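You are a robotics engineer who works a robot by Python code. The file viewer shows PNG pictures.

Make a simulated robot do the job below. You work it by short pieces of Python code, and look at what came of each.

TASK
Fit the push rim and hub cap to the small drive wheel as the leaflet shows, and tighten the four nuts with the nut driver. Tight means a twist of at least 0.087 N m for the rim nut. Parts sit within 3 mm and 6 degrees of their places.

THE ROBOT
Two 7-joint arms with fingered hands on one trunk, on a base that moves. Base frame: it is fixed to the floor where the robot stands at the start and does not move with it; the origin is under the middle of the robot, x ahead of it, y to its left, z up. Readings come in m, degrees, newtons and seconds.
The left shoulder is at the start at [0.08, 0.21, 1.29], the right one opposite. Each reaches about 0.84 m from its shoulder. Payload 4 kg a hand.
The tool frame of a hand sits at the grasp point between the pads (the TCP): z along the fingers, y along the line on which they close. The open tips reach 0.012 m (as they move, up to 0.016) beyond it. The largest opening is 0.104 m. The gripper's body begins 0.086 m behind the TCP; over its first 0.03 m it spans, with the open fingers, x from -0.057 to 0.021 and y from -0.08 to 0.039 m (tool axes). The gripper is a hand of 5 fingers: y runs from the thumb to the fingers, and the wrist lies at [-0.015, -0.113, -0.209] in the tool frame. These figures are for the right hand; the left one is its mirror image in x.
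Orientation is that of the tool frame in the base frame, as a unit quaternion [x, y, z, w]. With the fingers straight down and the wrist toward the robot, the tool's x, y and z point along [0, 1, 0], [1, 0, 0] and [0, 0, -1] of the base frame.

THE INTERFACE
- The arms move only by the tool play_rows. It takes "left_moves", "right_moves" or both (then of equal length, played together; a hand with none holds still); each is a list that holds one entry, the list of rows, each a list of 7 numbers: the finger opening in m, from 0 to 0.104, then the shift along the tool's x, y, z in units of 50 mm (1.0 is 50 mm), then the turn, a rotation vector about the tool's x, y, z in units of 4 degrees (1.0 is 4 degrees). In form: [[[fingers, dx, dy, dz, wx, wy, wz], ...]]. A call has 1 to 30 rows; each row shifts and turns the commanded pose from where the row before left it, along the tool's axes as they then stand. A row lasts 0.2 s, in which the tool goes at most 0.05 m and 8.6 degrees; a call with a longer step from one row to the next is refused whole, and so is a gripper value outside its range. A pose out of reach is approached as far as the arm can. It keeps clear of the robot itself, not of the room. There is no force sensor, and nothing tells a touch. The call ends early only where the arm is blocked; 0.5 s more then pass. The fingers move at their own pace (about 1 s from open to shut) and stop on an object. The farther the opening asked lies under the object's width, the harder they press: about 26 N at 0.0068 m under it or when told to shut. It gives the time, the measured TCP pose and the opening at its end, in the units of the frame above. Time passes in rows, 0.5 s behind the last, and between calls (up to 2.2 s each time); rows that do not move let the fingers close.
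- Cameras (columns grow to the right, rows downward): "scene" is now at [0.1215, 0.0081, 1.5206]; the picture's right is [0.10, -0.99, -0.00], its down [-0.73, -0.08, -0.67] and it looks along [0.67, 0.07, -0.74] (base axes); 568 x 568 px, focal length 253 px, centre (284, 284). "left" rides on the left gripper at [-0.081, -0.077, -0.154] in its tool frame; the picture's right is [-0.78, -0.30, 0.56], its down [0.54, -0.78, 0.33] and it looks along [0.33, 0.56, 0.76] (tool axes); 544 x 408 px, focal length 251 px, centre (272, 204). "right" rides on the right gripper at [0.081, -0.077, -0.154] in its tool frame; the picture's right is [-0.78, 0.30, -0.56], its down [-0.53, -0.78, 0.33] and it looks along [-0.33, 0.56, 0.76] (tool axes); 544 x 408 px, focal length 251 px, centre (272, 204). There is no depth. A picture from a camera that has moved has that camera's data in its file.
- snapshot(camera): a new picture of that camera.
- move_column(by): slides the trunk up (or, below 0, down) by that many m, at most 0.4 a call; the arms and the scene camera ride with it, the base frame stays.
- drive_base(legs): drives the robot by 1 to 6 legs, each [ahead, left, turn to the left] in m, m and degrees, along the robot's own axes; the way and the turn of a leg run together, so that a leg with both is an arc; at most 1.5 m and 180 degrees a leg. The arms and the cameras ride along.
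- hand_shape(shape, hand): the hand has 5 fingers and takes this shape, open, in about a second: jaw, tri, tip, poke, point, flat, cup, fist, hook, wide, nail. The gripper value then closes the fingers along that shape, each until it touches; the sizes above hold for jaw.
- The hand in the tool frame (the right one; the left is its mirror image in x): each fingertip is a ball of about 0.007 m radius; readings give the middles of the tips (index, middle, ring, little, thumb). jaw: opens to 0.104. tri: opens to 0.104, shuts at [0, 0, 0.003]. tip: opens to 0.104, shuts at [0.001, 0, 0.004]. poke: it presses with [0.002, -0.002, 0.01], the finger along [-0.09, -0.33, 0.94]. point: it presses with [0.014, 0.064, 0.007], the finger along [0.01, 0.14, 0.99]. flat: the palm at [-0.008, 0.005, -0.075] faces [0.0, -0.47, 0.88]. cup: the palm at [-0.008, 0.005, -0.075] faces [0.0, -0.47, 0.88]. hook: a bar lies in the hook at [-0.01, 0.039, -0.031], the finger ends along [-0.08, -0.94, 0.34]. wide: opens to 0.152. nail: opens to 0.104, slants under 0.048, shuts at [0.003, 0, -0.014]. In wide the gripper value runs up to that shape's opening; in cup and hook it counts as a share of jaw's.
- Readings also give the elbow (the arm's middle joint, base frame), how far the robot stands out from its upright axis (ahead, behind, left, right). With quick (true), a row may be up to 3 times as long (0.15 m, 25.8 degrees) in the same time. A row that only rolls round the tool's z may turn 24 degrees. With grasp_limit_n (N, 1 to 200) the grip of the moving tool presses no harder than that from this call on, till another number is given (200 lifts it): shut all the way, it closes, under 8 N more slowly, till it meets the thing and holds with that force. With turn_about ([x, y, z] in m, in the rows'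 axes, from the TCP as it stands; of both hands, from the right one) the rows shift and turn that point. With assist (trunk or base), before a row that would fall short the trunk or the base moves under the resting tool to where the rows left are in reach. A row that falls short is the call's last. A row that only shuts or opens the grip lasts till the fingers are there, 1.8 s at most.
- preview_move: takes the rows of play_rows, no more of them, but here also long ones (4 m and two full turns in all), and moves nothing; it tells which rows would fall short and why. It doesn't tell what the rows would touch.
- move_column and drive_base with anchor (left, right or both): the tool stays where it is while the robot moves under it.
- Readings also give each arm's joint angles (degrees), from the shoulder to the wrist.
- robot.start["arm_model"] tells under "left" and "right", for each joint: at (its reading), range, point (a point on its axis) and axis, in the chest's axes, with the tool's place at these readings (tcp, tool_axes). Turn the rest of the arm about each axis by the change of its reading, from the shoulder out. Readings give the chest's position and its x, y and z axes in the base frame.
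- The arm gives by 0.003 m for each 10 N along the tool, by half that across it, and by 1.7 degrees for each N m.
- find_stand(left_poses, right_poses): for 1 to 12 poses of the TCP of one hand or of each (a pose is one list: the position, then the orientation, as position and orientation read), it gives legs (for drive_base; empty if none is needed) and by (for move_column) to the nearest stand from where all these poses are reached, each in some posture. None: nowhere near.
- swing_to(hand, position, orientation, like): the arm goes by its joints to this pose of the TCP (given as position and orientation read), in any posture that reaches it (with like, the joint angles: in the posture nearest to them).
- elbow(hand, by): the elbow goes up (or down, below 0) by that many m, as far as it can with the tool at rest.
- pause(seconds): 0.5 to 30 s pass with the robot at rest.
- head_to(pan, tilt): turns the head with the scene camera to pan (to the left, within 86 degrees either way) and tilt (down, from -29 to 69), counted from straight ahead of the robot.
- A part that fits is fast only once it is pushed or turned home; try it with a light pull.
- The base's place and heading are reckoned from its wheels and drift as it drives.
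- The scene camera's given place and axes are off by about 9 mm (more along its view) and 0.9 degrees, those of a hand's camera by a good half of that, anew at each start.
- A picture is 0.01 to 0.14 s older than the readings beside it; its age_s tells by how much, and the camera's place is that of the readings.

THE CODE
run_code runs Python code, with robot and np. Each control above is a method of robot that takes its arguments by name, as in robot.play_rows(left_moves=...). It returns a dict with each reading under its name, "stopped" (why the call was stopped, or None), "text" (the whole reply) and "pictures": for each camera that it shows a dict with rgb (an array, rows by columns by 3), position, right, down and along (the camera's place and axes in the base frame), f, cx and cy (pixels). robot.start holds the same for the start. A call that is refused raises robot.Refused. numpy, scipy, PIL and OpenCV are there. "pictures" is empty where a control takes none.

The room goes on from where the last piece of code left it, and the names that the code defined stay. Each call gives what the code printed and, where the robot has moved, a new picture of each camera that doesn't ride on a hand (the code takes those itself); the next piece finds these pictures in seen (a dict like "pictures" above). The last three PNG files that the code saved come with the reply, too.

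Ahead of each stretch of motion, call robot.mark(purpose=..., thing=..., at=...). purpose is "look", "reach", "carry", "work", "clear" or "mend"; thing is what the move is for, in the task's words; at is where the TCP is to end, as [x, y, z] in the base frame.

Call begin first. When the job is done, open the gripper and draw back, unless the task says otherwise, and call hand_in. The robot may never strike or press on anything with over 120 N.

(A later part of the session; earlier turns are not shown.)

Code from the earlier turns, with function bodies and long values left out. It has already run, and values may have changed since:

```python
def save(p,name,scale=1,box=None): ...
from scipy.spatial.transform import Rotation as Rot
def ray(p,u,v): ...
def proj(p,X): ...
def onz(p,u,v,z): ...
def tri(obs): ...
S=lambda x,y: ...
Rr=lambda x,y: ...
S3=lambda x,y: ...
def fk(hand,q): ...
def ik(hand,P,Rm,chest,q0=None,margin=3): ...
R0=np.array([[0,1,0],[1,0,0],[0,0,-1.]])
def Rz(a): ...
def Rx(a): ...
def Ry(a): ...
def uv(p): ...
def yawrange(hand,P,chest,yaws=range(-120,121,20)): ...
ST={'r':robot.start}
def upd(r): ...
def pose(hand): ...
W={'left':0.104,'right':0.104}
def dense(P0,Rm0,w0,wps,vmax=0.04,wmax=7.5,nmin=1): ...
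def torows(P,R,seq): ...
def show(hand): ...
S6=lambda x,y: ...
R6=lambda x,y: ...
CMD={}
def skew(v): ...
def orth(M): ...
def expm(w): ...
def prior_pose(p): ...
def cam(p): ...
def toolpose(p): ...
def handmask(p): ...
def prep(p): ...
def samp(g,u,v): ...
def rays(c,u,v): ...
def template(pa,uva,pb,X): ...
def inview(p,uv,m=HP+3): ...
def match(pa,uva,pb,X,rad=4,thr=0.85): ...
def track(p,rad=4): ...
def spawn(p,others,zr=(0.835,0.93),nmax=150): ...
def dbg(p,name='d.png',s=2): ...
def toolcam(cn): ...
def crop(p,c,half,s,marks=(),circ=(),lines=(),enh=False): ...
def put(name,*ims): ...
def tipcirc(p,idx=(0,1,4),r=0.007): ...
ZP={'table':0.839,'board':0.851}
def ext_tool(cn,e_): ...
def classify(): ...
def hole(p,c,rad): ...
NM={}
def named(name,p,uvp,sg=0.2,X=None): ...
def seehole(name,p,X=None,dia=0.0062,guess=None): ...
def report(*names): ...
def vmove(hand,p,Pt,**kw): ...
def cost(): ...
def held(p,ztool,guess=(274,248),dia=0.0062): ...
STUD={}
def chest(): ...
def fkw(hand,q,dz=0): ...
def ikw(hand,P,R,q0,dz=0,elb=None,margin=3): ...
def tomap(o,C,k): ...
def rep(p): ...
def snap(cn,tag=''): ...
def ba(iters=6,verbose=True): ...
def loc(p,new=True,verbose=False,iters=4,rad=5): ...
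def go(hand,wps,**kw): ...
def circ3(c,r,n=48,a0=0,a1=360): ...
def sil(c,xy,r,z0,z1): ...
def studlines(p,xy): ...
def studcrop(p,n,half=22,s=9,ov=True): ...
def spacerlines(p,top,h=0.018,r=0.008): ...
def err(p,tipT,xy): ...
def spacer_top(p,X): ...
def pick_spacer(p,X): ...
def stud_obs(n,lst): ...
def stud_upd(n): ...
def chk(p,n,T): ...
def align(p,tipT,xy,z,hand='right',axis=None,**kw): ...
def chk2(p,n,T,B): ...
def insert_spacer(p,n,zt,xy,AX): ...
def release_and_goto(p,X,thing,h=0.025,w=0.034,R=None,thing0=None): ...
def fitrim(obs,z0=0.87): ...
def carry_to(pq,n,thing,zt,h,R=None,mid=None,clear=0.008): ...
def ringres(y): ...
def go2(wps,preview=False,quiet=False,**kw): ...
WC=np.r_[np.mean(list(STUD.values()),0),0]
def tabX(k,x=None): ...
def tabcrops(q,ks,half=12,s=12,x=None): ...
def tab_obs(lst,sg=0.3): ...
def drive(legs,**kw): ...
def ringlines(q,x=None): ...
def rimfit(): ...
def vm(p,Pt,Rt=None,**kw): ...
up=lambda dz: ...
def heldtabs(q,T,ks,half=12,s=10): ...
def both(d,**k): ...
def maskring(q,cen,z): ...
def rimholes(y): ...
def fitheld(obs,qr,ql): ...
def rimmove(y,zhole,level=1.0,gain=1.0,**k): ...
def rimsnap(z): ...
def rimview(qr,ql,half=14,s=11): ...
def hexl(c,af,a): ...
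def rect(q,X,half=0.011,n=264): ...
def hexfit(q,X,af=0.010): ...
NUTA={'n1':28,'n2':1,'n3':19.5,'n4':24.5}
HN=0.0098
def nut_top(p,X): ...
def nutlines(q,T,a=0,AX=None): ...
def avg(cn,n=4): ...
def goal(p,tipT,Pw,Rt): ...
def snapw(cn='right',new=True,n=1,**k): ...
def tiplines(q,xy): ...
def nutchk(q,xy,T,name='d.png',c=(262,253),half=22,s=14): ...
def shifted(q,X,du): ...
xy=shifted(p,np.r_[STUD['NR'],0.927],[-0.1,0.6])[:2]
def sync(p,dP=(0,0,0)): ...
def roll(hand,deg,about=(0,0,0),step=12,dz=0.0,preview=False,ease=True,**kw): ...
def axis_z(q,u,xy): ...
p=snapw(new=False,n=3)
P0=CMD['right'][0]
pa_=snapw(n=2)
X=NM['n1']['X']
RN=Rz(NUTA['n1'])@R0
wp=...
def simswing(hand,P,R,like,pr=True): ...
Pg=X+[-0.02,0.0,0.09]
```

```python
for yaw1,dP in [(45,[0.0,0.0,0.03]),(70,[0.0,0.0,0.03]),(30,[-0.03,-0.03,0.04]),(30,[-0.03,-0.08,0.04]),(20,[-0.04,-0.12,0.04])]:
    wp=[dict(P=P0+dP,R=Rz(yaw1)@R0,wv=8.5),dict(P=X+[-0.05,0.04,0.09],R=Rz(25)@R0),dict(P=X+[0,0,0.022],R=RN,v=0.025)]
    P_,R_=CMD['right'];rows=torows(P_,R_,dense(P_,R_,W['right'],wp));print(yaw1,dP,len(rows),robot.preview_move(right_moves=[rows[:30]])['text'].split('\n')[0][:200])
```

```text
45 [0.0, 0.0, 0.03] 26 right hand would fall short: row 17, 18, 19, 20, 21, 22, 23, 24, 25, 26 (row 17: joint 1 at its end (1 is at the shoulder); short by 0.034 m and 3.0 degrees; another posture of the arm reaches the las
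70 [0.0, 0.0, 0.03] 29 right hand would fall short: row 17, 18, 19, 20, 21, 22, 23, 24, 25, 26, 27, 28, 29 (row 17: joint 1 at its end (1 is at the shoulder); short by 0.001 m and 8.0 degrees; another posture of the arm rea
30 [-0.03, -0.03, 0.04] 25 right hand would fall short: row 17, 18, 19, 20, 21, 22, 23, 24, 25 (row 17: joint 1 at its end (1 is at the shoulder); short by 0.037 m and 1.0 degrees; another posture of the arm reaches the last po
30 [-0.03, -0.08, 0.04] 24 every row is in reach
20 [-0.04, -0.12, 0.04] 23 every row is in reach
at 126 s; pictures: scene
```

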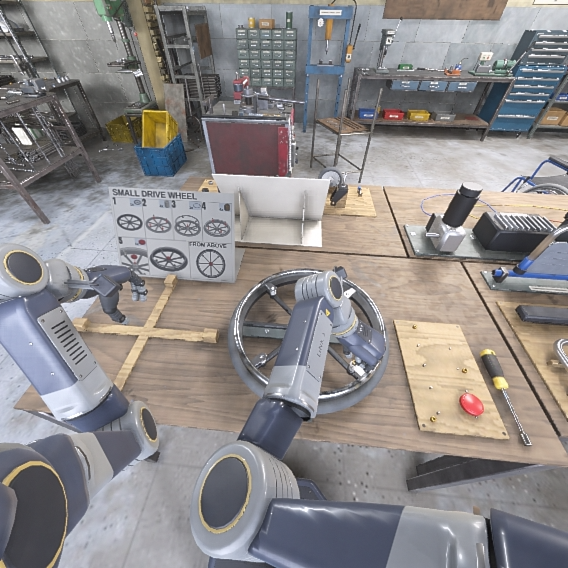

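```python
X=NM['n4']['X'];RN=Rz(NUTA['n4'])@R0
robot.mark(purpose='reach',thing='nut',at=list(X+[0,0,0.001]))
wp=[dict(P=P0+[-0.035,-0.11,0.04],R=Rz(22)@R0,wv=8.5),dict(P=X+[0,0.02,0.07],R=RN),dict(P=X+[0,0,0.018],v=0.025)]
r=go('right',wp,preview=True)
if 'every row' in r['text']:
    r=go('right',wp);print(r['right_elbow'])
    p=snapw();P,R=toolpose(p);X=nut_top(p,X);d=R.T@(X-P);print(X,d)
    put('d.png',crop(p,(260,251),35,11,circ=tipcirc(p,(0,4)),lines=nutlines(p,d)))
```

```text
20 every row is in reach
right fingertips at the last pose, as now bent (base frame): [[0.72, -0.32, 0.886], [0.703, -0.338, 0.937], [0.707, -0.354, 0.946], [0.709, -0.365, 0.952], [0.685, -0.336, 0.887]]
right t 131.0 P [ 0.703  -0.329   0.8885] rpy [-0.03 -0.16 24.24] w 0.0236 q [89.0, -14.9, -33.9, 115.3, 26.1, -87.9, -65.7]
   read-cmd mm [ 0.4  0.5 -1.2] deg [ 0.03 -0.16 -0.26]
[0.4013, -0.1853, 1.0139]
pic 112 n 274 tool [ 0.7022 -0.3297  0.8888] rpy [ 0.04 -0.29 24.13] est-cmd [-0.5 -0.2 -0.9] est-read [0.5 0.5 0.3]
[ 0.7024 -0.3294  0.8721] [0.0002 0.0003 0.0167]
at 131 s; pictures: scene, d.png
```

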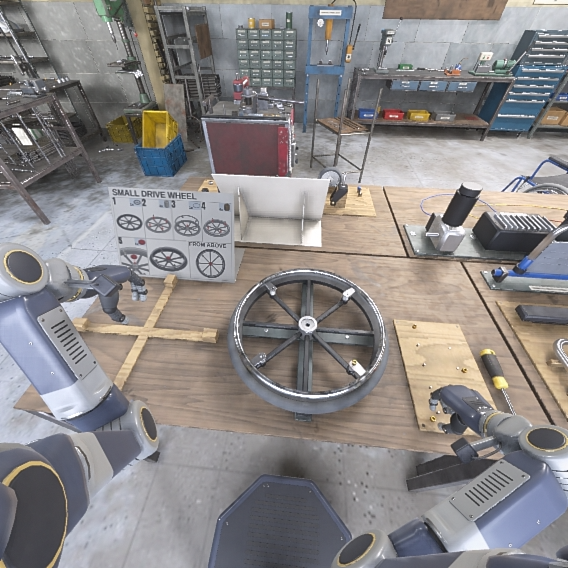

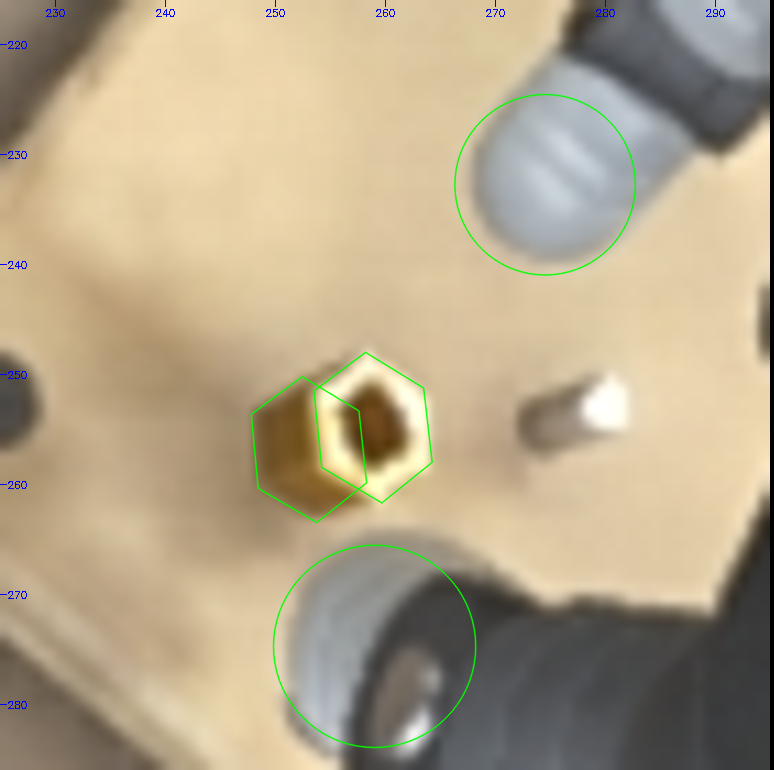

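```python
def pick_nut(p,X,RN):
    aim=np.array([0.0004,-0.0002,0])
    go('right',[vm(p,np.r_[X[:2],ZP['board']+0.0103]-RN@aim,RN,v=0.009)],quiet=True)
    for k in range(2):
        q=snapw(new=False);P,R=toolpose(q);X=nut_top(q,X);d=R.T@(X-P);print('in tool',d,'tcp over board',P[2]-ZP['board'])
        ok=abs(d[0]-aim[0])<0.0012 and abs(d[1]-aim[1])<0.002 and d[2]<0.0017
        if ok or k==1: break
        go('right',[vm(q,np.r_[X[:2],ZP['board']+0.0105]-RN@aim,n=1)],quiet=True)
    if not ok: put('d.png',crop(q,(268,251),22,14,lines=nutlines(q,d)));return None,None
    r=go('right',[dict(w=0.0,n=1)],grasp_limit_n=5,quiet=True);print(r['right_width'])
    P0=CMD['right'][0];robot.mark(purpose='carry',thing='nut',at=list(np.r_[STUD[NEXT],0.942]))
    r=go('right',[dict(P=P0+[0,0,0.008],n=1),dict(P=P0+[0,0,0.016],n=1),dict(P=P0+[0,0.003,0.04],n=1)],quiet=True)
    q3=snapw(n=3,new=False)
    put('d.png',crop(q,(268,251),16,13,lines=nutlines(q,d)),crop(q3,(268,251),16,13,lines=nutlines(q3,d)),crop(q3,(268,251),16,13,enh=0.6))
    return q3,d
NEXT='NL'
q3,T0=pick_nut(p,X,RN)
```

```text
pic 113 n 272 tool [ 0.7026 -0.3288  0.874 ] rpy [-0.02 -0.22 24.58] est-cmd [-0.5  0.6  0.5] est-read [-0.5  0.1 -1.7]
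in tool [ 0.0001 -0.0009  0.0019] tcp over board 0.011694943673237201
pic 114 n 276 tool [ 0.7028 -0.3296  0.8726] rpy [-0.03 -0.23 24.58] est-cmd [0.2 0.5 0.3] est-read [ 0.4  0.2 -1.2]
in tool [ 0.0009 -0.0005  0.0005] tcp over board 0.010266232552101018
0.0022
pic 117 n 279 tool [ 0.7023 -0.3268  0.9122] rpy [-0.05 -0.19 24.58] est-cmd [-0.4  0.3 -0.1] est-read [0.5 0.7 0.2]
at 135 s; pictures: scene, d.png
```

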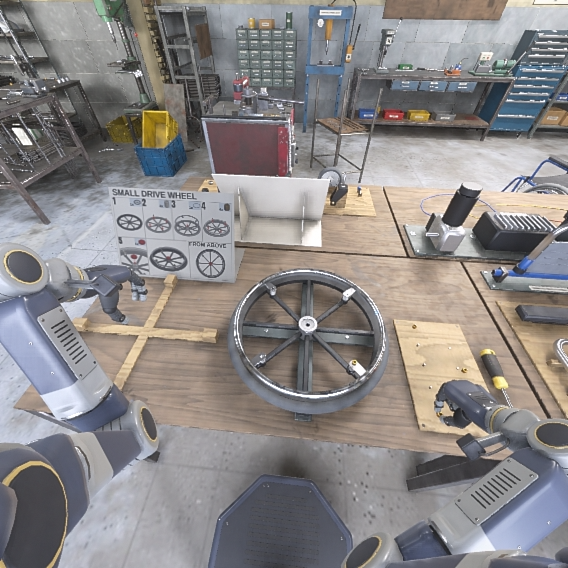

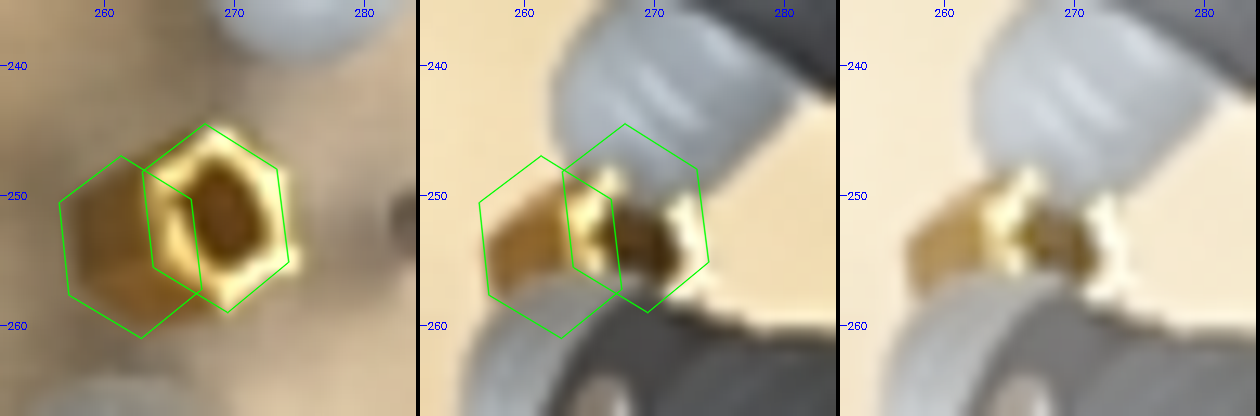

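```python
show('right');print(ST['r']['right_fingertips'])
tc=toolcam('right');T=onz(tc,268.4,254.4,T0[2]);NB=T+[0,0,HN];print(T)
def nutpath(q3,n,NB,yaw,turn,via=None):
    RS=Rz(yaw)@R0;g=goal(q3,NB,np.r_[STUD[n],ZP['tip']+0.016],RS);P0=CMD['right'][0];d=g['P']-P0;d[2]=0;d/=np.linalg.norm(d)
    R1=CMD['right'][1]@Rot.from_rotvec(0.12*Rot.from_matrix(CMD['right'][1].T@g['R']).as_rotvec()).as_matrix()
    wp=[dict(P=np.r_[(P0+d*0.035)[:2],0.96],R=R1,n=2)]+(via or [])+[dict(P=g['P']-d*0.035+[0,0,0.013],R=g['R']),dict(g,v=0.02)]
    ex=[dict(P=g['P']-[0,0,0.018])]+[dict(R=Rz(-a)@g['R'],wv=22) for a in(turn/2,turn)]+[dict(P=g['P'])]
    P_,R_=CMD['right'];rows=torows(P_,R_,dense(P_,R_,W['right'],[dict(w,v=0.08,wv=15) for w in wp]+ex));print(len(rows),robot.preview_move(right_moves=[rows[:30]])['text'].split('\n')[0][:300])
    return wp,RS
wp,RS=nutpath(q3,'NL',NB,13+85,120)
```

```text
right t 134.9 P [ 0.7031 -0.3262  0.912 ] rpy [-0.13 -0.22 24.65] w 0.0018 q [87.2, -12.7, -34.4, 118.8, 26.4, -91.4, -61.4]
[[0.0011, 0.0083, 0.0044], [-0.0092, -0.0029, -0.0573], [-0.0255, -0.0068, -0.0637], [-0.0362, -0.0063, -0.0687], [-0.0004, -0.0125, 0.0033]]
[ 0.0003 -0.0026  0.0005]
16 every row is in reach
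at 135 s; pictures: scene
```

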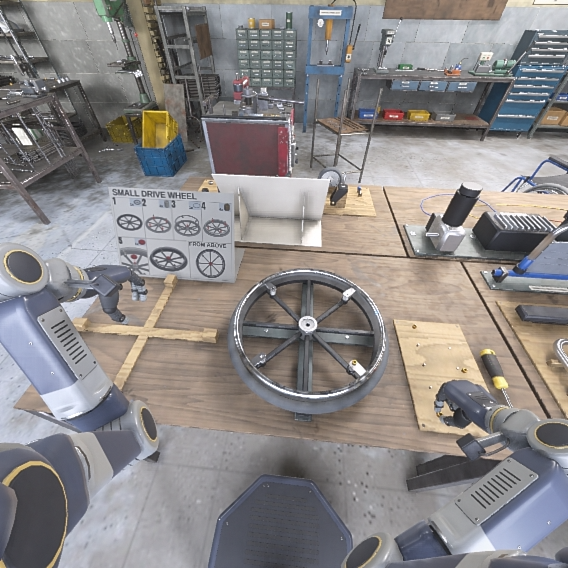

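```python
r=go('right',wp);print(r['right_elbow'])
p=snapw(n=3);err(p,NB,STUD['NL']);nutchk(p,STUD['NL'],T,c=(258,255))
```

```text
right t 138.0 P [0.695  0.102  0.9588] rpy [-0.2   0.36 98.15] w 0.003 q [9.5, 42.8, -61.1, 86.1, 55.7, -73.8, -29.3]
   read-cmd mm [1.5 1.  0.3] deg [ 0.15 -0.19 -0.14]
[0.6336, -0.2783, 1.0732]
pic 120 n 181 tool [0.6938 0.1008 0.9585] rpy [-0.16  0.47 98.12] est-cmd [ 0.2 -0.2 -0. ] est-read [-0.9  0.  -0.3]
  part bottom [0.6939 0.098  0.9483] to go mm [-0.65  0.52]
at 138 s; pictures: scene, d.png
```

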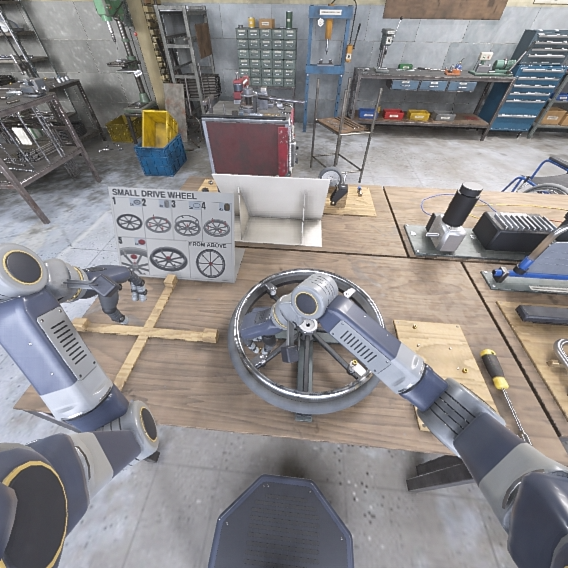

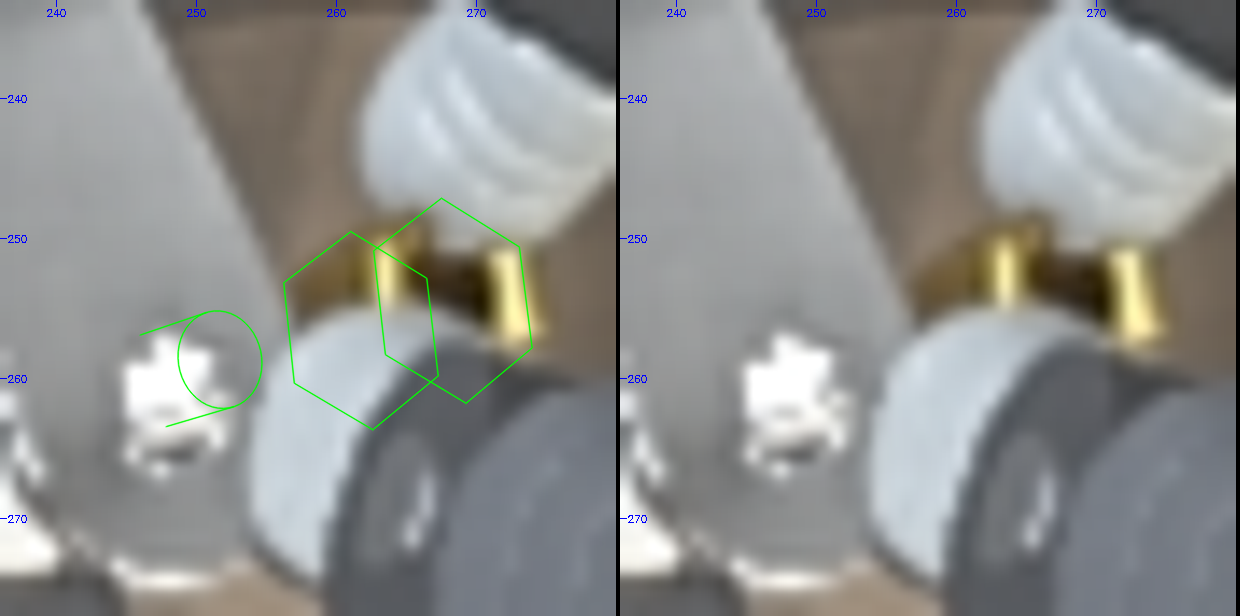

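```python
def set_nut(p,xy,NB,T,RS):
    go('right',[dict(goal(p,NB,np.r_[xy,ZP['tip']+0.0025],RS),v=0.008)],quiet=True)
    q=snapw(new=False,n=2);e=err(q,NB,xy)
    if np.linalg.norm(e[:2])>0.0012:
        go('right',[align(q,NB,xy,ZP['tip']+0.002,n=1)],quiet=True);q=snapw(new=False,n=2);e=err(q,NB,xy)
    nutchk(q,xy,T,'e.png')
    r=go('right',[align(q,NB,xy,ZP['tip']+0.001,n=1),align(q,NB,xy,ZP['tip']-0.0032,n=2)],quiet=True)
    q=snapw(new=False,n=3);err(q,NB,xy);nutchk(q,xy,T);return q
xy=shifted(p,np.r_[STUD['NL'],0.927],[0.3,1.1])[:2];print(xy-STUD['NL'])
p=set_nut(p,xy,NB,T,RS)
```

```text
[ 0.0008 -0.0006]
pic 122 n 226 tool [0.6942 0.1013 0.9449] rpy [-0.02 -0.19 98.04] est-cmd [0.5 0.5 0. ] est-read [-0.7  0.4  0.1]
  part bottom [0.6943 0.0987 0.9347] to go mm [-0.27 -0.74]
pic 125 n 221 tool [0.6942 0.0998 0.9408] rpy [-0.03 -0.31 98.02] est-cmd [ 0.8 -0.2  1.6] est-read [-0.6  1.  -0.3]
  part bottom [0.6943 0.0972 0.9305] to go mm [-0.28  0.75]
at 140 s; pictures: scene, e.png, d.png
```

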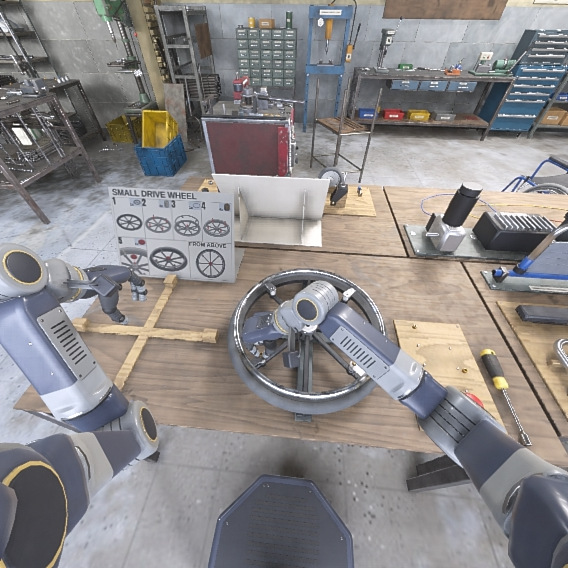

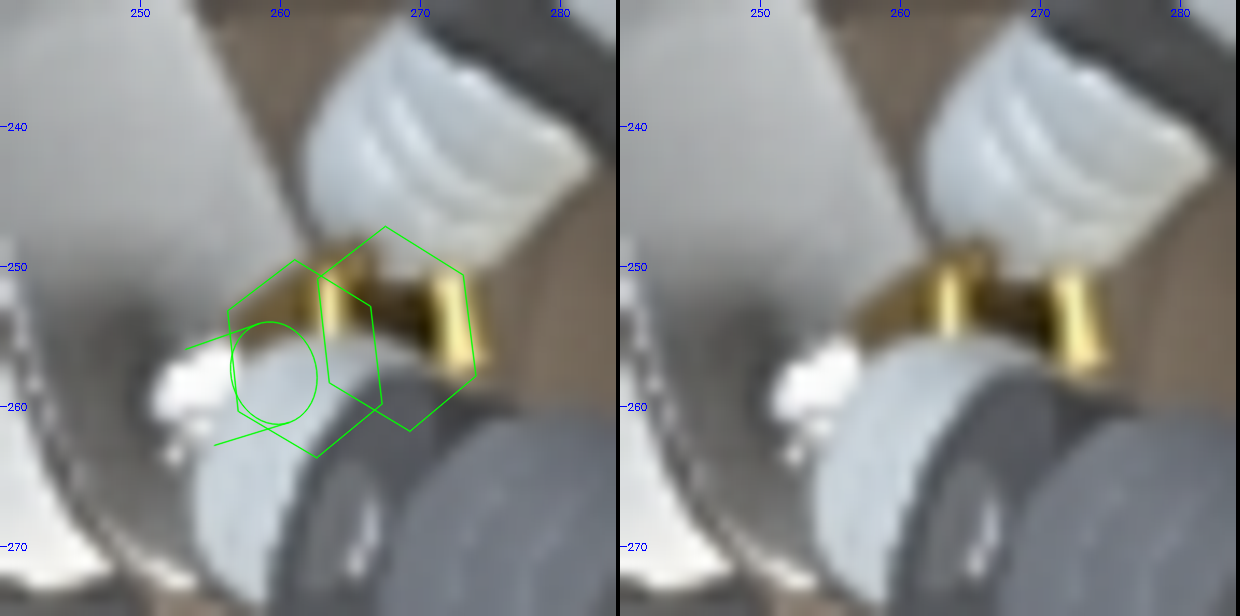

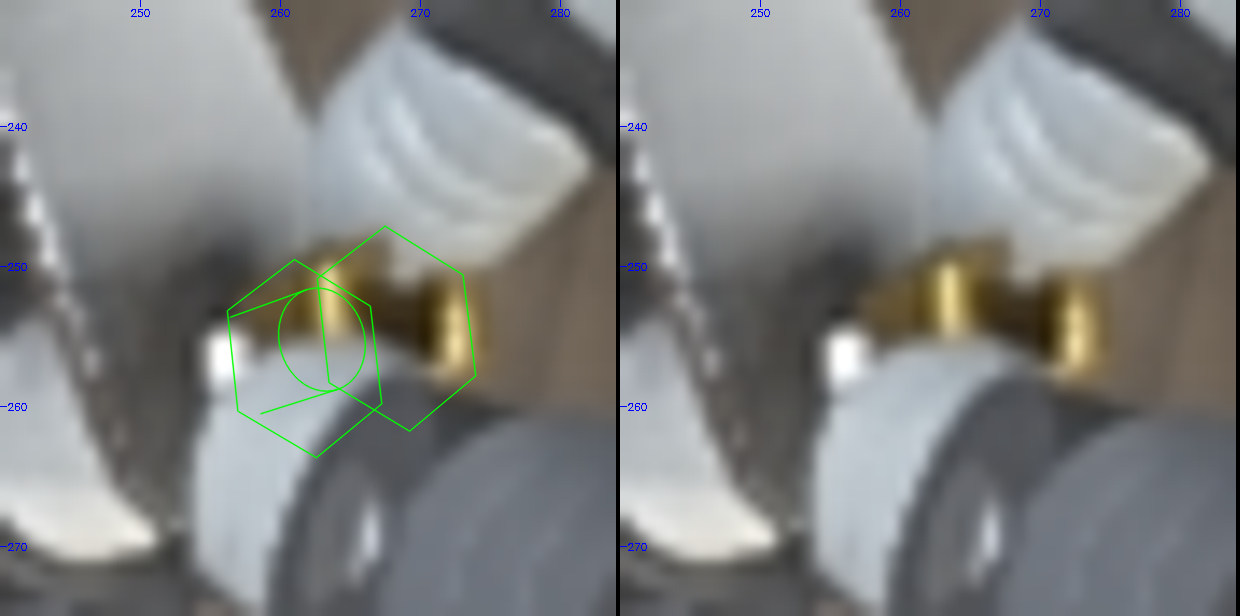

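```python
def start_nut(p,xy,NB,T,deg=120):
    P,R=toolpose(p);robot.mark(purpose='work',thing='nut',at=list(P))
    B=P+R@NB
    go('right',[align(p,NB,xy,ZP['tip']-0.0028,n=1)],quiet=True)
    r=roll('right',deg,np.r_[NB[:2],0],step=12,dz=0.0005);print(r['right_elbow'])
    q=snapw(n=3);err(q,NB,xy);nutchk(q,xy,T);return q
p=start_nut(p,xy,NB,T)
```

```text
right t 142.6 P [0.6967 0.0977 0.9389] rpy [  0.     0.   -22.17] w 0.002 q [-29.2, 39.7, -44.5, 75.4, -10.6, -112.5, 96.4]
[0.5753, -0.1624, 1.0565]
pic 128 n 93 tool [0.6966 0.0971 0.9398] rpy [  0.02   0.03 -22.14] est-cmd [0.9 0.3 2.3] est-read [0.2 0.7 0.9]
  part bottom [0.6942 0.0984 0.9296] to go mm [-0.17 -0.46]
at 143 s; pictures: scene, d.png
```

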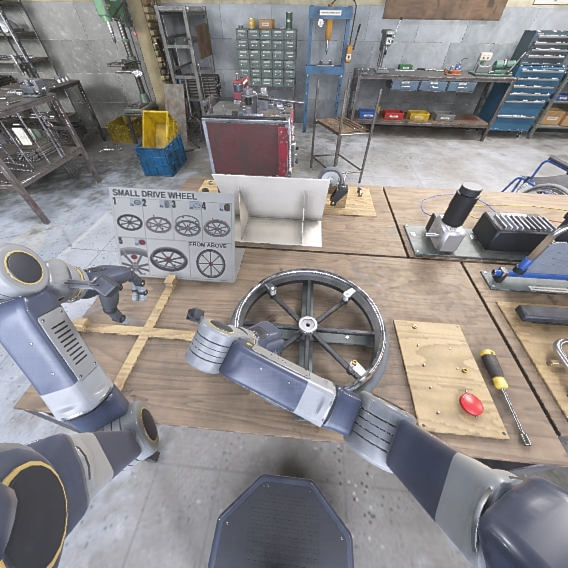

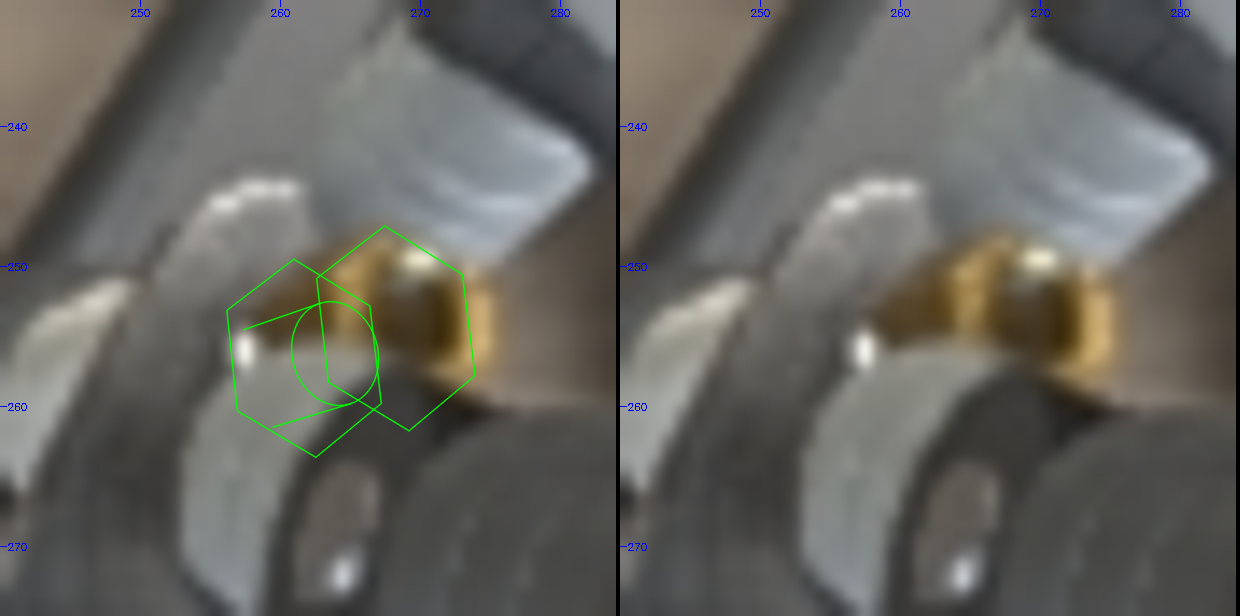

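```python
print(axis_z(p,(269.6,254.3),xy))
def pull(p,xy,T):
    go('right',[dict(P=CMD['right'][0]+[0,0,0.005],n=2)],quiet=True)
    q=snapw(n=3,new=False);nutchk(q,xy,T);print('hand rose',np.round((toolpose(q)[0]-toolpose(p)[0])*1000,1));return q
p2=p;p=pull(p,xy,T)
```

```text
(0.9405, array([0.1, 0. ]))
pic 131 n 119 tool [0.6963 0.0971 0.9416] rpy [ -0.15   0.17 -22.14] est-cmd [ 0.7  0.2 -0.9] est-read [ 0.4  1.2 -0.5]
hand rose [-0.3  0.   1.8]
at 143 s; pictures: scene, d.png
```

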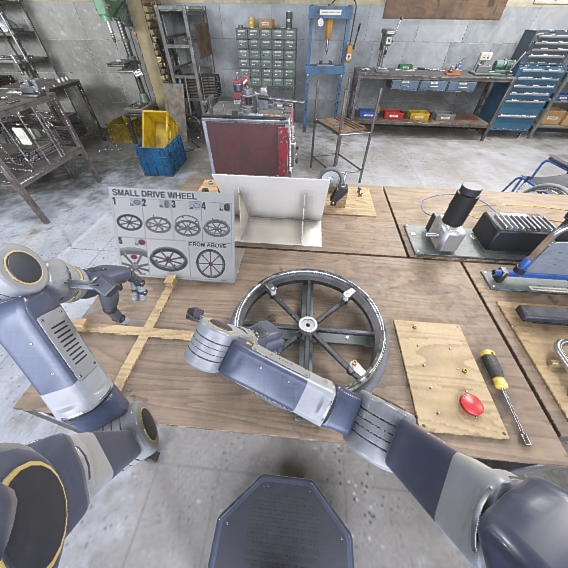

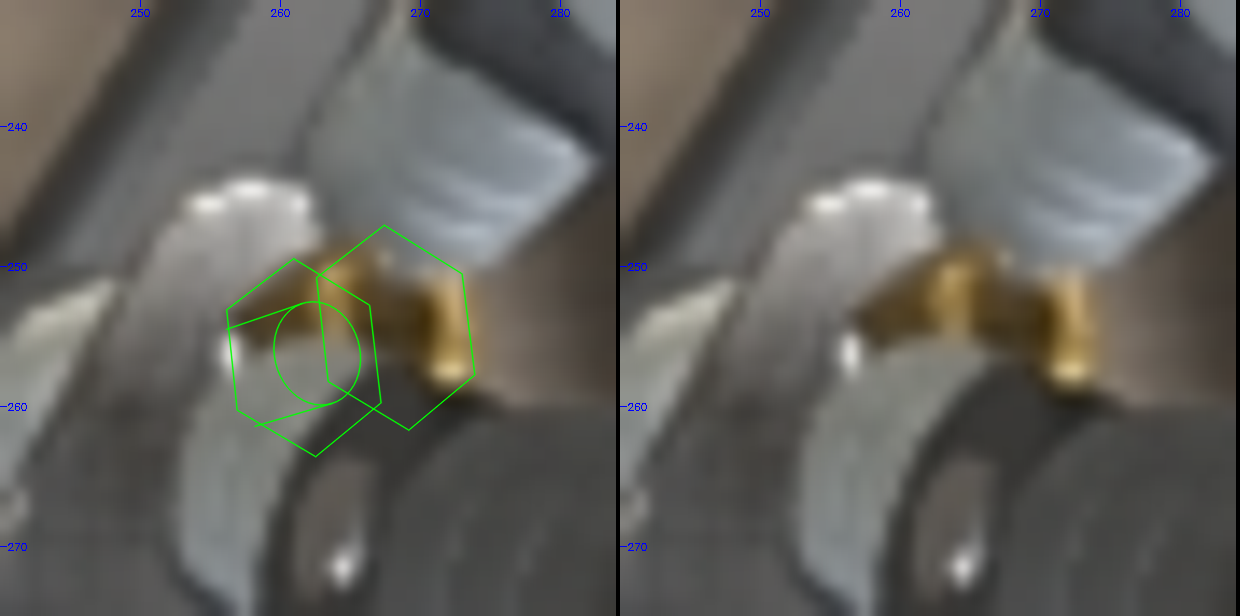

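```python
NUTXY={'NR':np.array([0.7474,-0.1253]),'NL':xy.copy()}
def leave_nut_goto(p,nn):
    sync(p);P0=CMD['right'][0]
    robot.mark(purpose='clear',thing='nut',at=list(P0+[0,0,0.025]))
    go('right',[dict(w=0.024,n=1),dict(P=P0+[0,0,0.024],n=2)],quiet=True)
    pa_=snapw(n=2)
    X=NM[nn]['X'];RN=Rz(NUTA[nn])@R0;d=X-P0;d[2]=0;d/=np.linalg.norm(d)
    robot.mark(purpose='reach',thing='nut',at=list(X+[0,0,0.001]))
    wp=[dict(P=np.r_[(P0+d*0.03)[:2],0.975],n=1),dict(P=np.r_[(X-d*0.05)[:2],0.965],R=RN),dict(P=X+[0,0,0.018],v=0.025)]
    r=go('right',wp,preview=True)
    if 'every row' not in r['text']: return pa_,None,X,RN
    go('right',wp);q=snapw();P,R=toolpose(q);X=nut_top(q,X);print(X,R.T@(X-P));return pa_,q,X,RN
pNL,p,X,RN=leave_nut_goto(p,'n1')
put('e.png',crop(pNL,(255,255),24,14,lines=tiplines(pNL,NUTXY['NL'])),crop(pNL,(255,255),24,14))
NEXT='FL'
if p is not None: q3,T0=pick_nut(p,X,RN)
```

```text
pic 133 n 141 tool [0.6966 0.0976 0.9671] rpy [ -0.05  -0.07 -21.9 ] est-cmd [0.2 0.5 1.5] est-read [0.3 0.5 1.1]
15 every row is in reach
right fingertips at the last pose, as now bent (base frame): [[0.978, -0.281, 0.888], [0.962, -0.299, 0.94], [0.967, -0.316, 0.947], [0.971, -0.326, 0.954], [0.944, -0.3, 0.889]]
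right t 149.7 P [ 0.96   -0.2913  0.892 ] rpy [-0.14 -0.22 28.15] w 0.0233 q [31.0, 32.8, -10.8, 66.5, 28.4, -68.5, -38.7]
   read-cmd mm [0.2 0.7 1.6] deg [-0.02 -0.26  0.15]
pic 134 n 144 tool [ 0.9592 -0.2933  0.8913] rpy [-0.1  -0.34 28.02] est-cmd [-0.6 -1.4  0.8] est-read [ 0.4 -0.3 -0.7]
[ 0.9599 -0.2919  0.8724] [0.001  0.0012 0.0189]
pic 135 n 174 tool [ 0.9601 -0.2905  0.8733] rpy [ 0.02  0.25 27.97] est-cmd [-0.7  0.3  1.3] est-read [-0.4 -0.1 -0.1]
in tool [-0.0012 -0.001   0.001 ] tcp over board 0.010790823097859503
pic 136 n 177 tool [ 0.9605 -0.2922  0.8729] rpy [-0.01  0.23 28.  ] est-cmd [-0.4  0.3  1.2] est-read [-0.9  0.7  0.4]
in tool [ 0.0007 -0.0006  0.0006] tcp over board 0.010424677072800259
0.0101
pic 139 n 200 tool [ 0.9607 -0.2899  0.9137] rpy [-0.03  0.19 27.97] est-cmd [-0.2 -0.4  1.9] est-read [ 0.6 -0.5 -0.4]
at 153 s; pictures: scene, e.png, d.png
```

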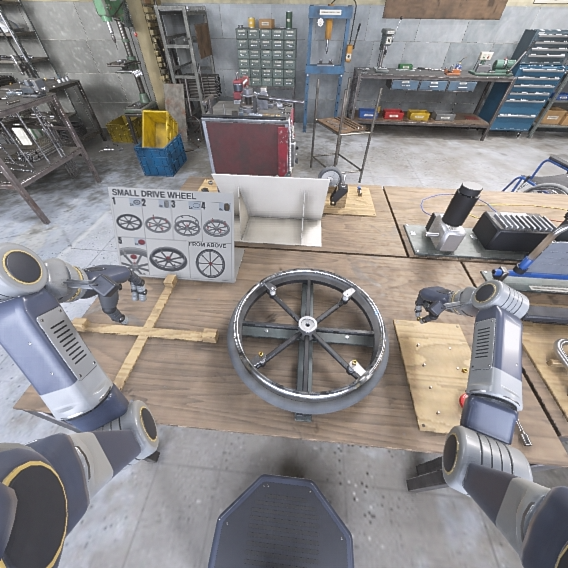

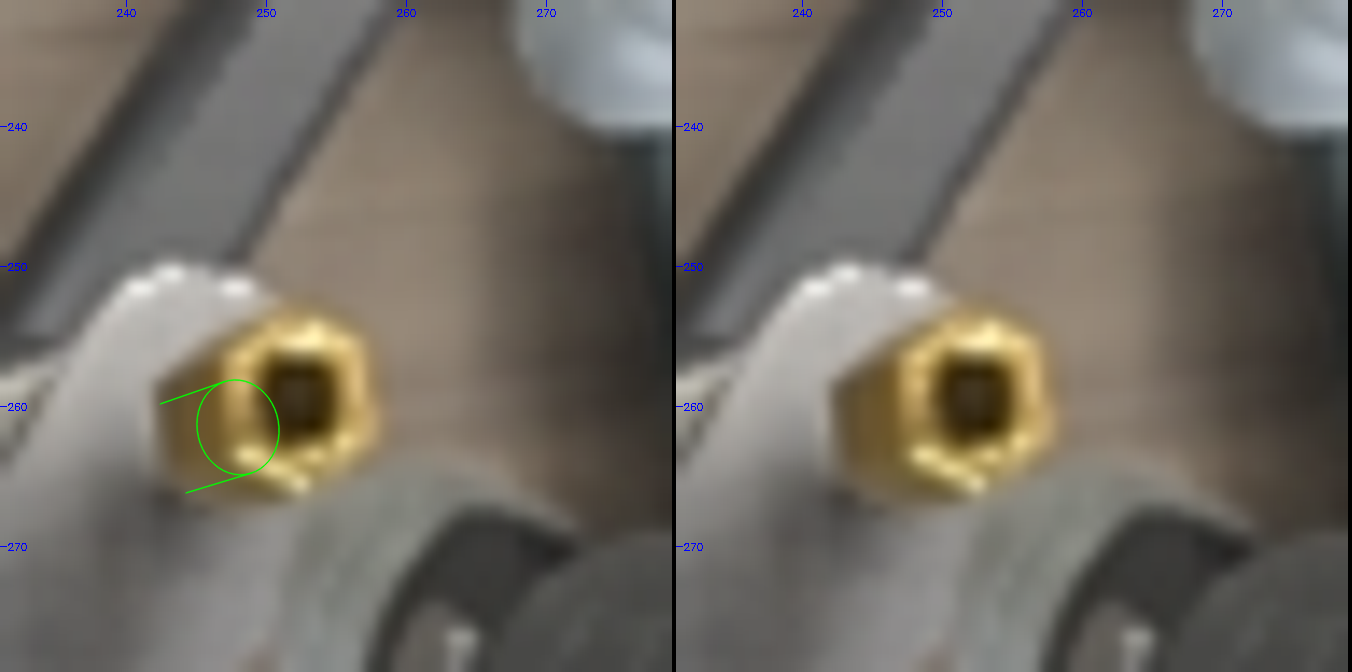

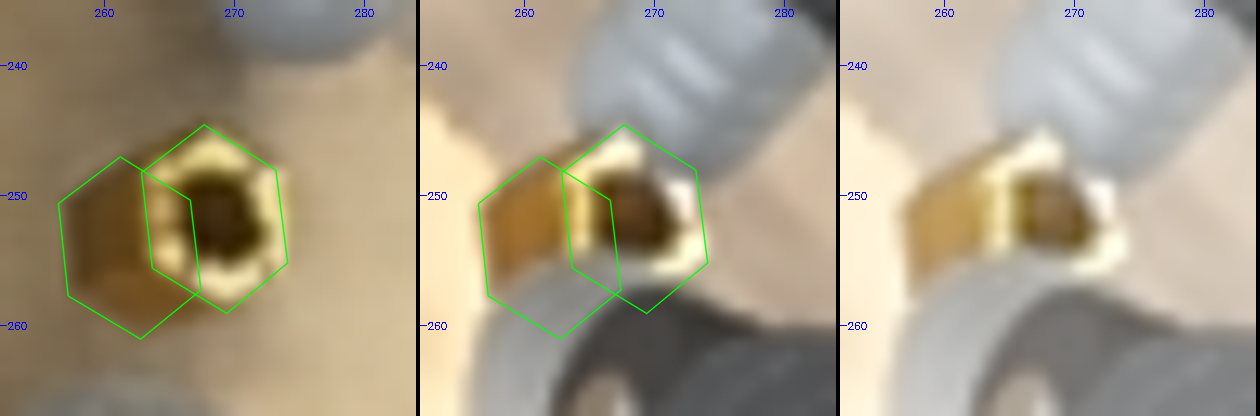

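```python
T=onz(toolcam('right'),268.4,251.6,T0[2]);NB=T+[0,0,HN];print(T)
for yaw,turn in((13+85,120),(13+75,110),(13+70,90)):
    wp,RS=nutpath(q3,'FL',NB,yaw,turn)
```

```text
[ 0.0009 -0.0005  0.0006]
16 right hand would fall short: row 8, 9, 10 (row 8: joint 4 at its end (1 is at the shoulder); short by 0.034 m and 0.0 degrees; another posture of the arm reaches the last pose; with assist the robot looks for a place from which the rows are in reach)
16 every row is in reach
16 every row is in reach
at 153 s; pictures: scene
```

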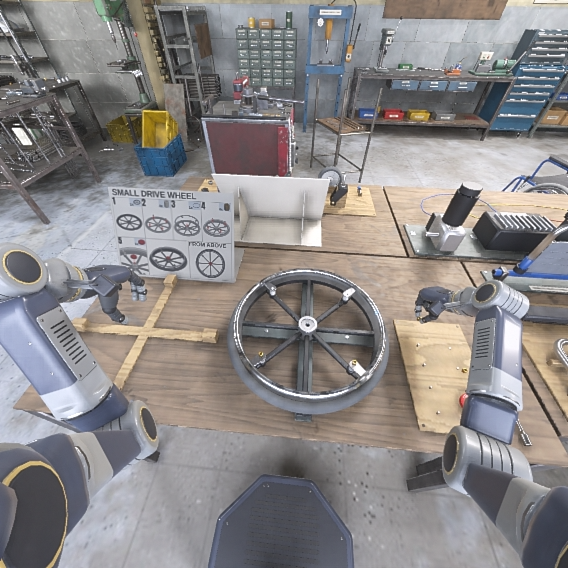

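```python
r=go('right',wp);print(r['right_elbow'],r['chest position'])
p=snapw(n=3);err(p,NB,STUD['FL']);nutchk(p,STUD['FL'],T,c=(258,255))
```

```text
right t 156.8 P [0.9165 0.1531 0.9583] rpy [ 0.03 -0.46 83.  ] w 0.006 q [-16.4, 68.3, -19.2, 18.7, 48.2, -62.1, -56.1]
   read-cmd mm [-0.9  0.8  1.6] deg [ 0.6  -0.18 -0.01]
[0.676, -0.1458, 1.1701] [0.3118, -0.0846, 1.2991]
pic 142 n 108 tool [0.9172 0.1513 0.959 ] rpy [ 0.02 -0.33 82.79] est-cmd [-0.2 -1.   2.2] est-read [ 0.9 -0.1  0.7]
  part bottom [0.9162 0.151  0.9486] to go mm [0.02 0.6 ]
at 157 s; pictures: scene, d.png
```

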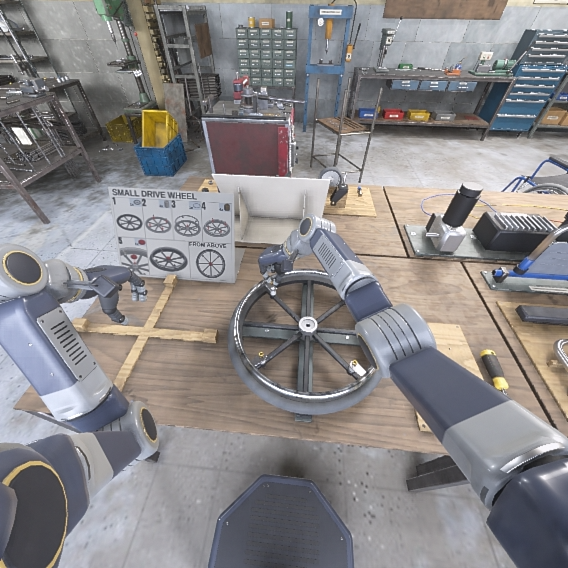

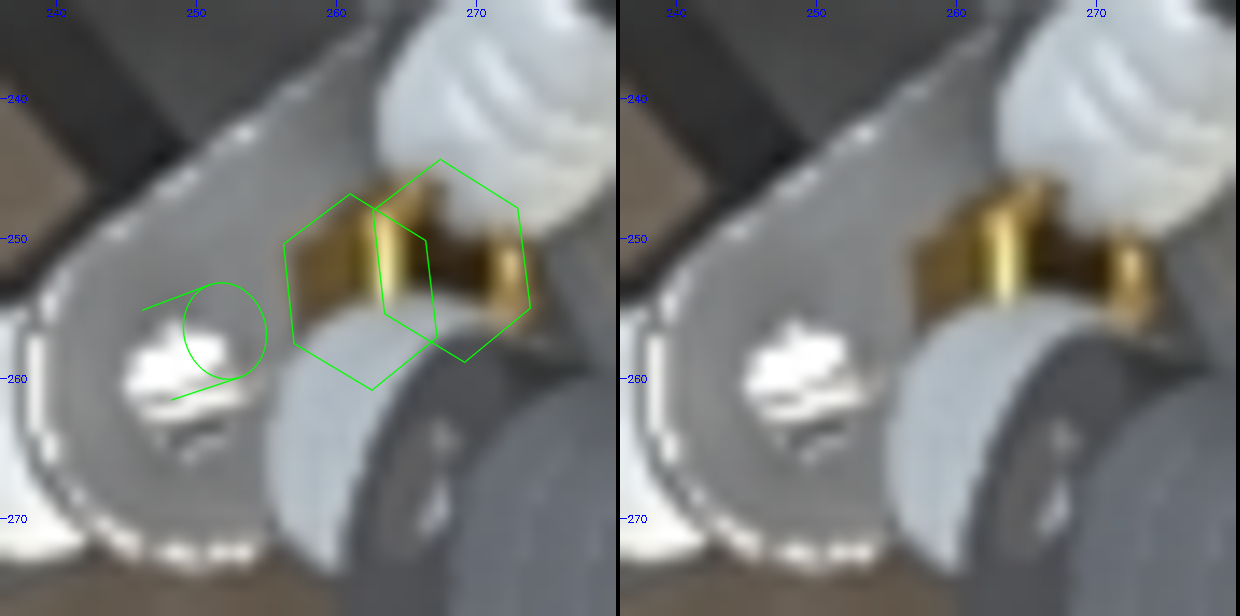

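```python
xy=shifted(p,np.r_[STUD['FL'],0.927],[0.5,2.0])[:2];print(xy-STUD['FL'])
T=onz(toolcam('right'),268.6,251.9,T0[2]);NB=T+[0,0,HN]
p=set_nut(p,xy,NB,T,RS)
```

```text
[ 0.001  -0.0015]
pic 144 n 131 tool [0.9183 0.1507 0.9462] rpy [-0.09  0.19 83.34] est-cmd [ 0.2 -0.9  3.2] est-read [-1.   0.7 -0.1]
  part bottom [0.9176 0.1501 0.9358] to go mm [-0.44 -0.07]
pic 147 n 131 tool [0.9184 0.1513 0.9403] rpy [-0.13  0.15 83.3 ] est-cmd [ 0.8 -0.2  4. ] est-read [-0.7 -0.1 -1.2]
  part bottom [0.9178 0.1508 0.9298] to go mm [-0.56 -0.7 ]
at 159 s; pictures: scene, e.png, d.png
```

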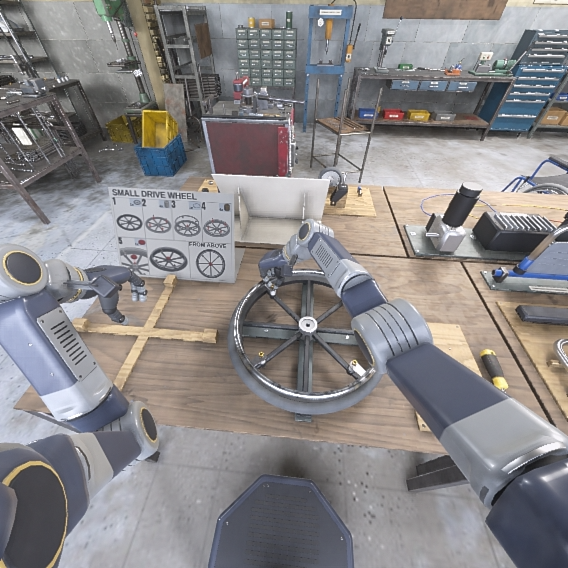

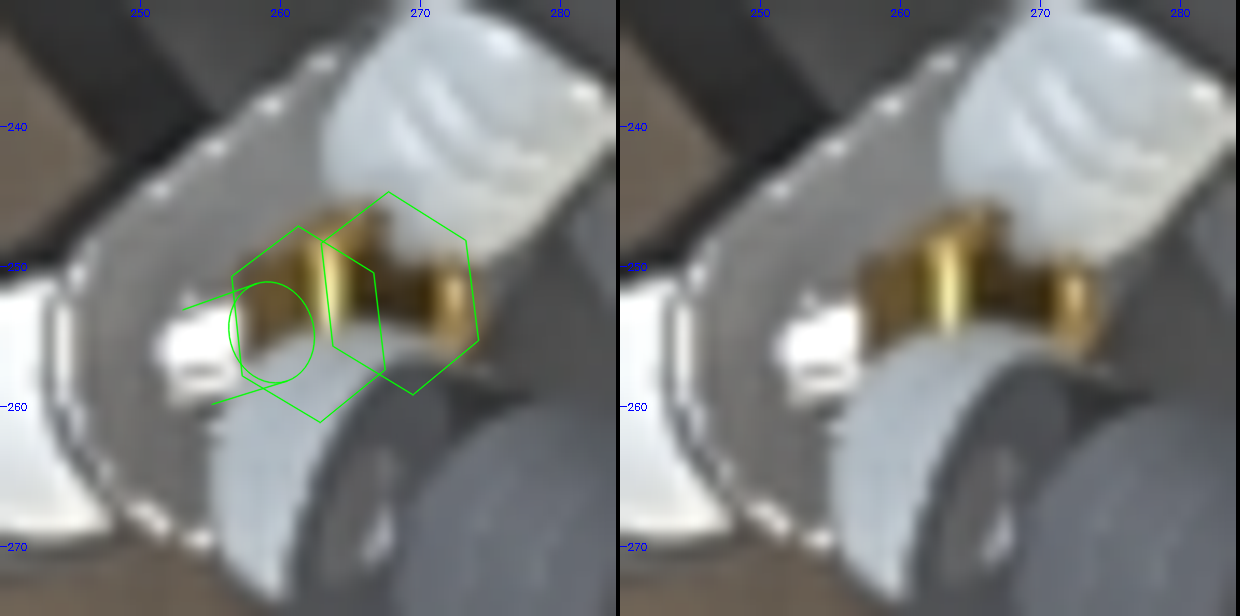

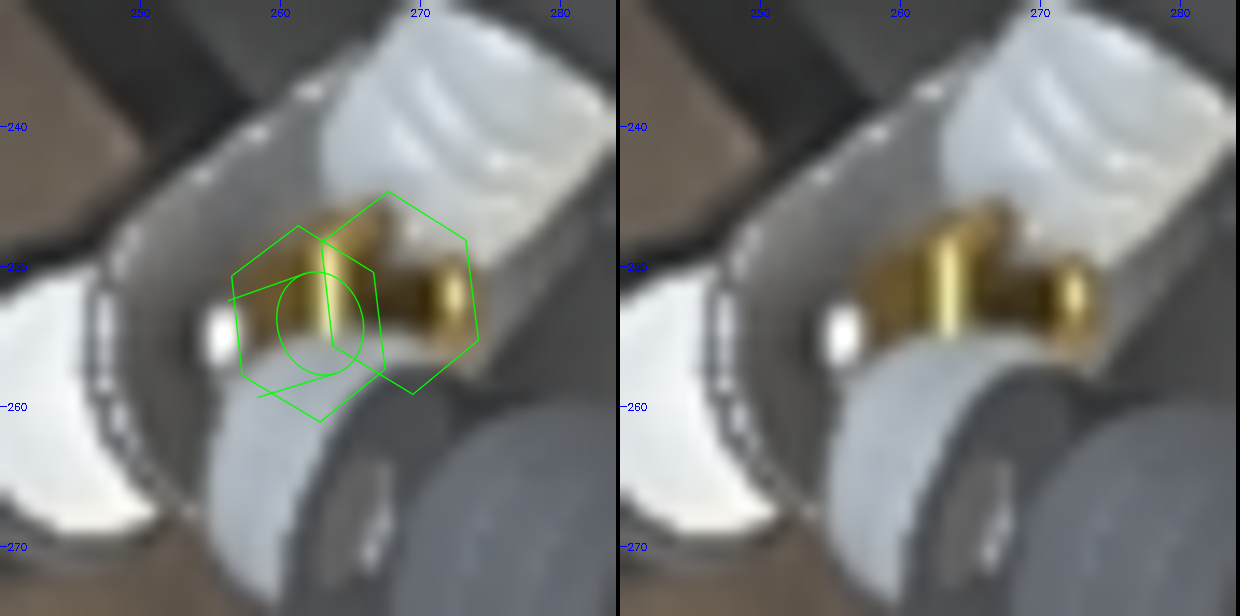

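```python
r=roll('right',90,np.r_[NB[:2],0],preview=True)
if 'every row' in r['text']:
    p=start_nut(p,xy,NB,T,90);nutchk(p,xy,T,'e.png');p2=p;p=pull(p,xy,T)
```

```text
every row is in reach
right t 161.2 P [0.9171 0.1506 0.9396] rpy [ 0.03 -0.49 -6.81] w 0.006 q [-29.5, 63.8, -29.5, 25.5, -8.5, -70.1, 69.2]
[0.6355, -0.102, 1.1522]
pic 150 n 90 tool [0.9176 0.1499 0.9398] rpy [ 0.09 -0.51 -6.86] est-cmd [0.6 0.3 4.4] est-read [0.7 0.9 0.2]
  part bottom [0.9171 0.1505 0.9294] to go mm [ 0.1 -0.5]
pic 153 n 163 tool [0.9174 0.1493 0.9413] rpy [-0.09 -0.29 -6.87] est-cmd [ 0.5 -0.3  0.9] est-read [-0.3  0.6  1.7]
hand rose [-0.1 -0.6  1.5]
at 162 s; pictures: scene, e.png, d.png
```

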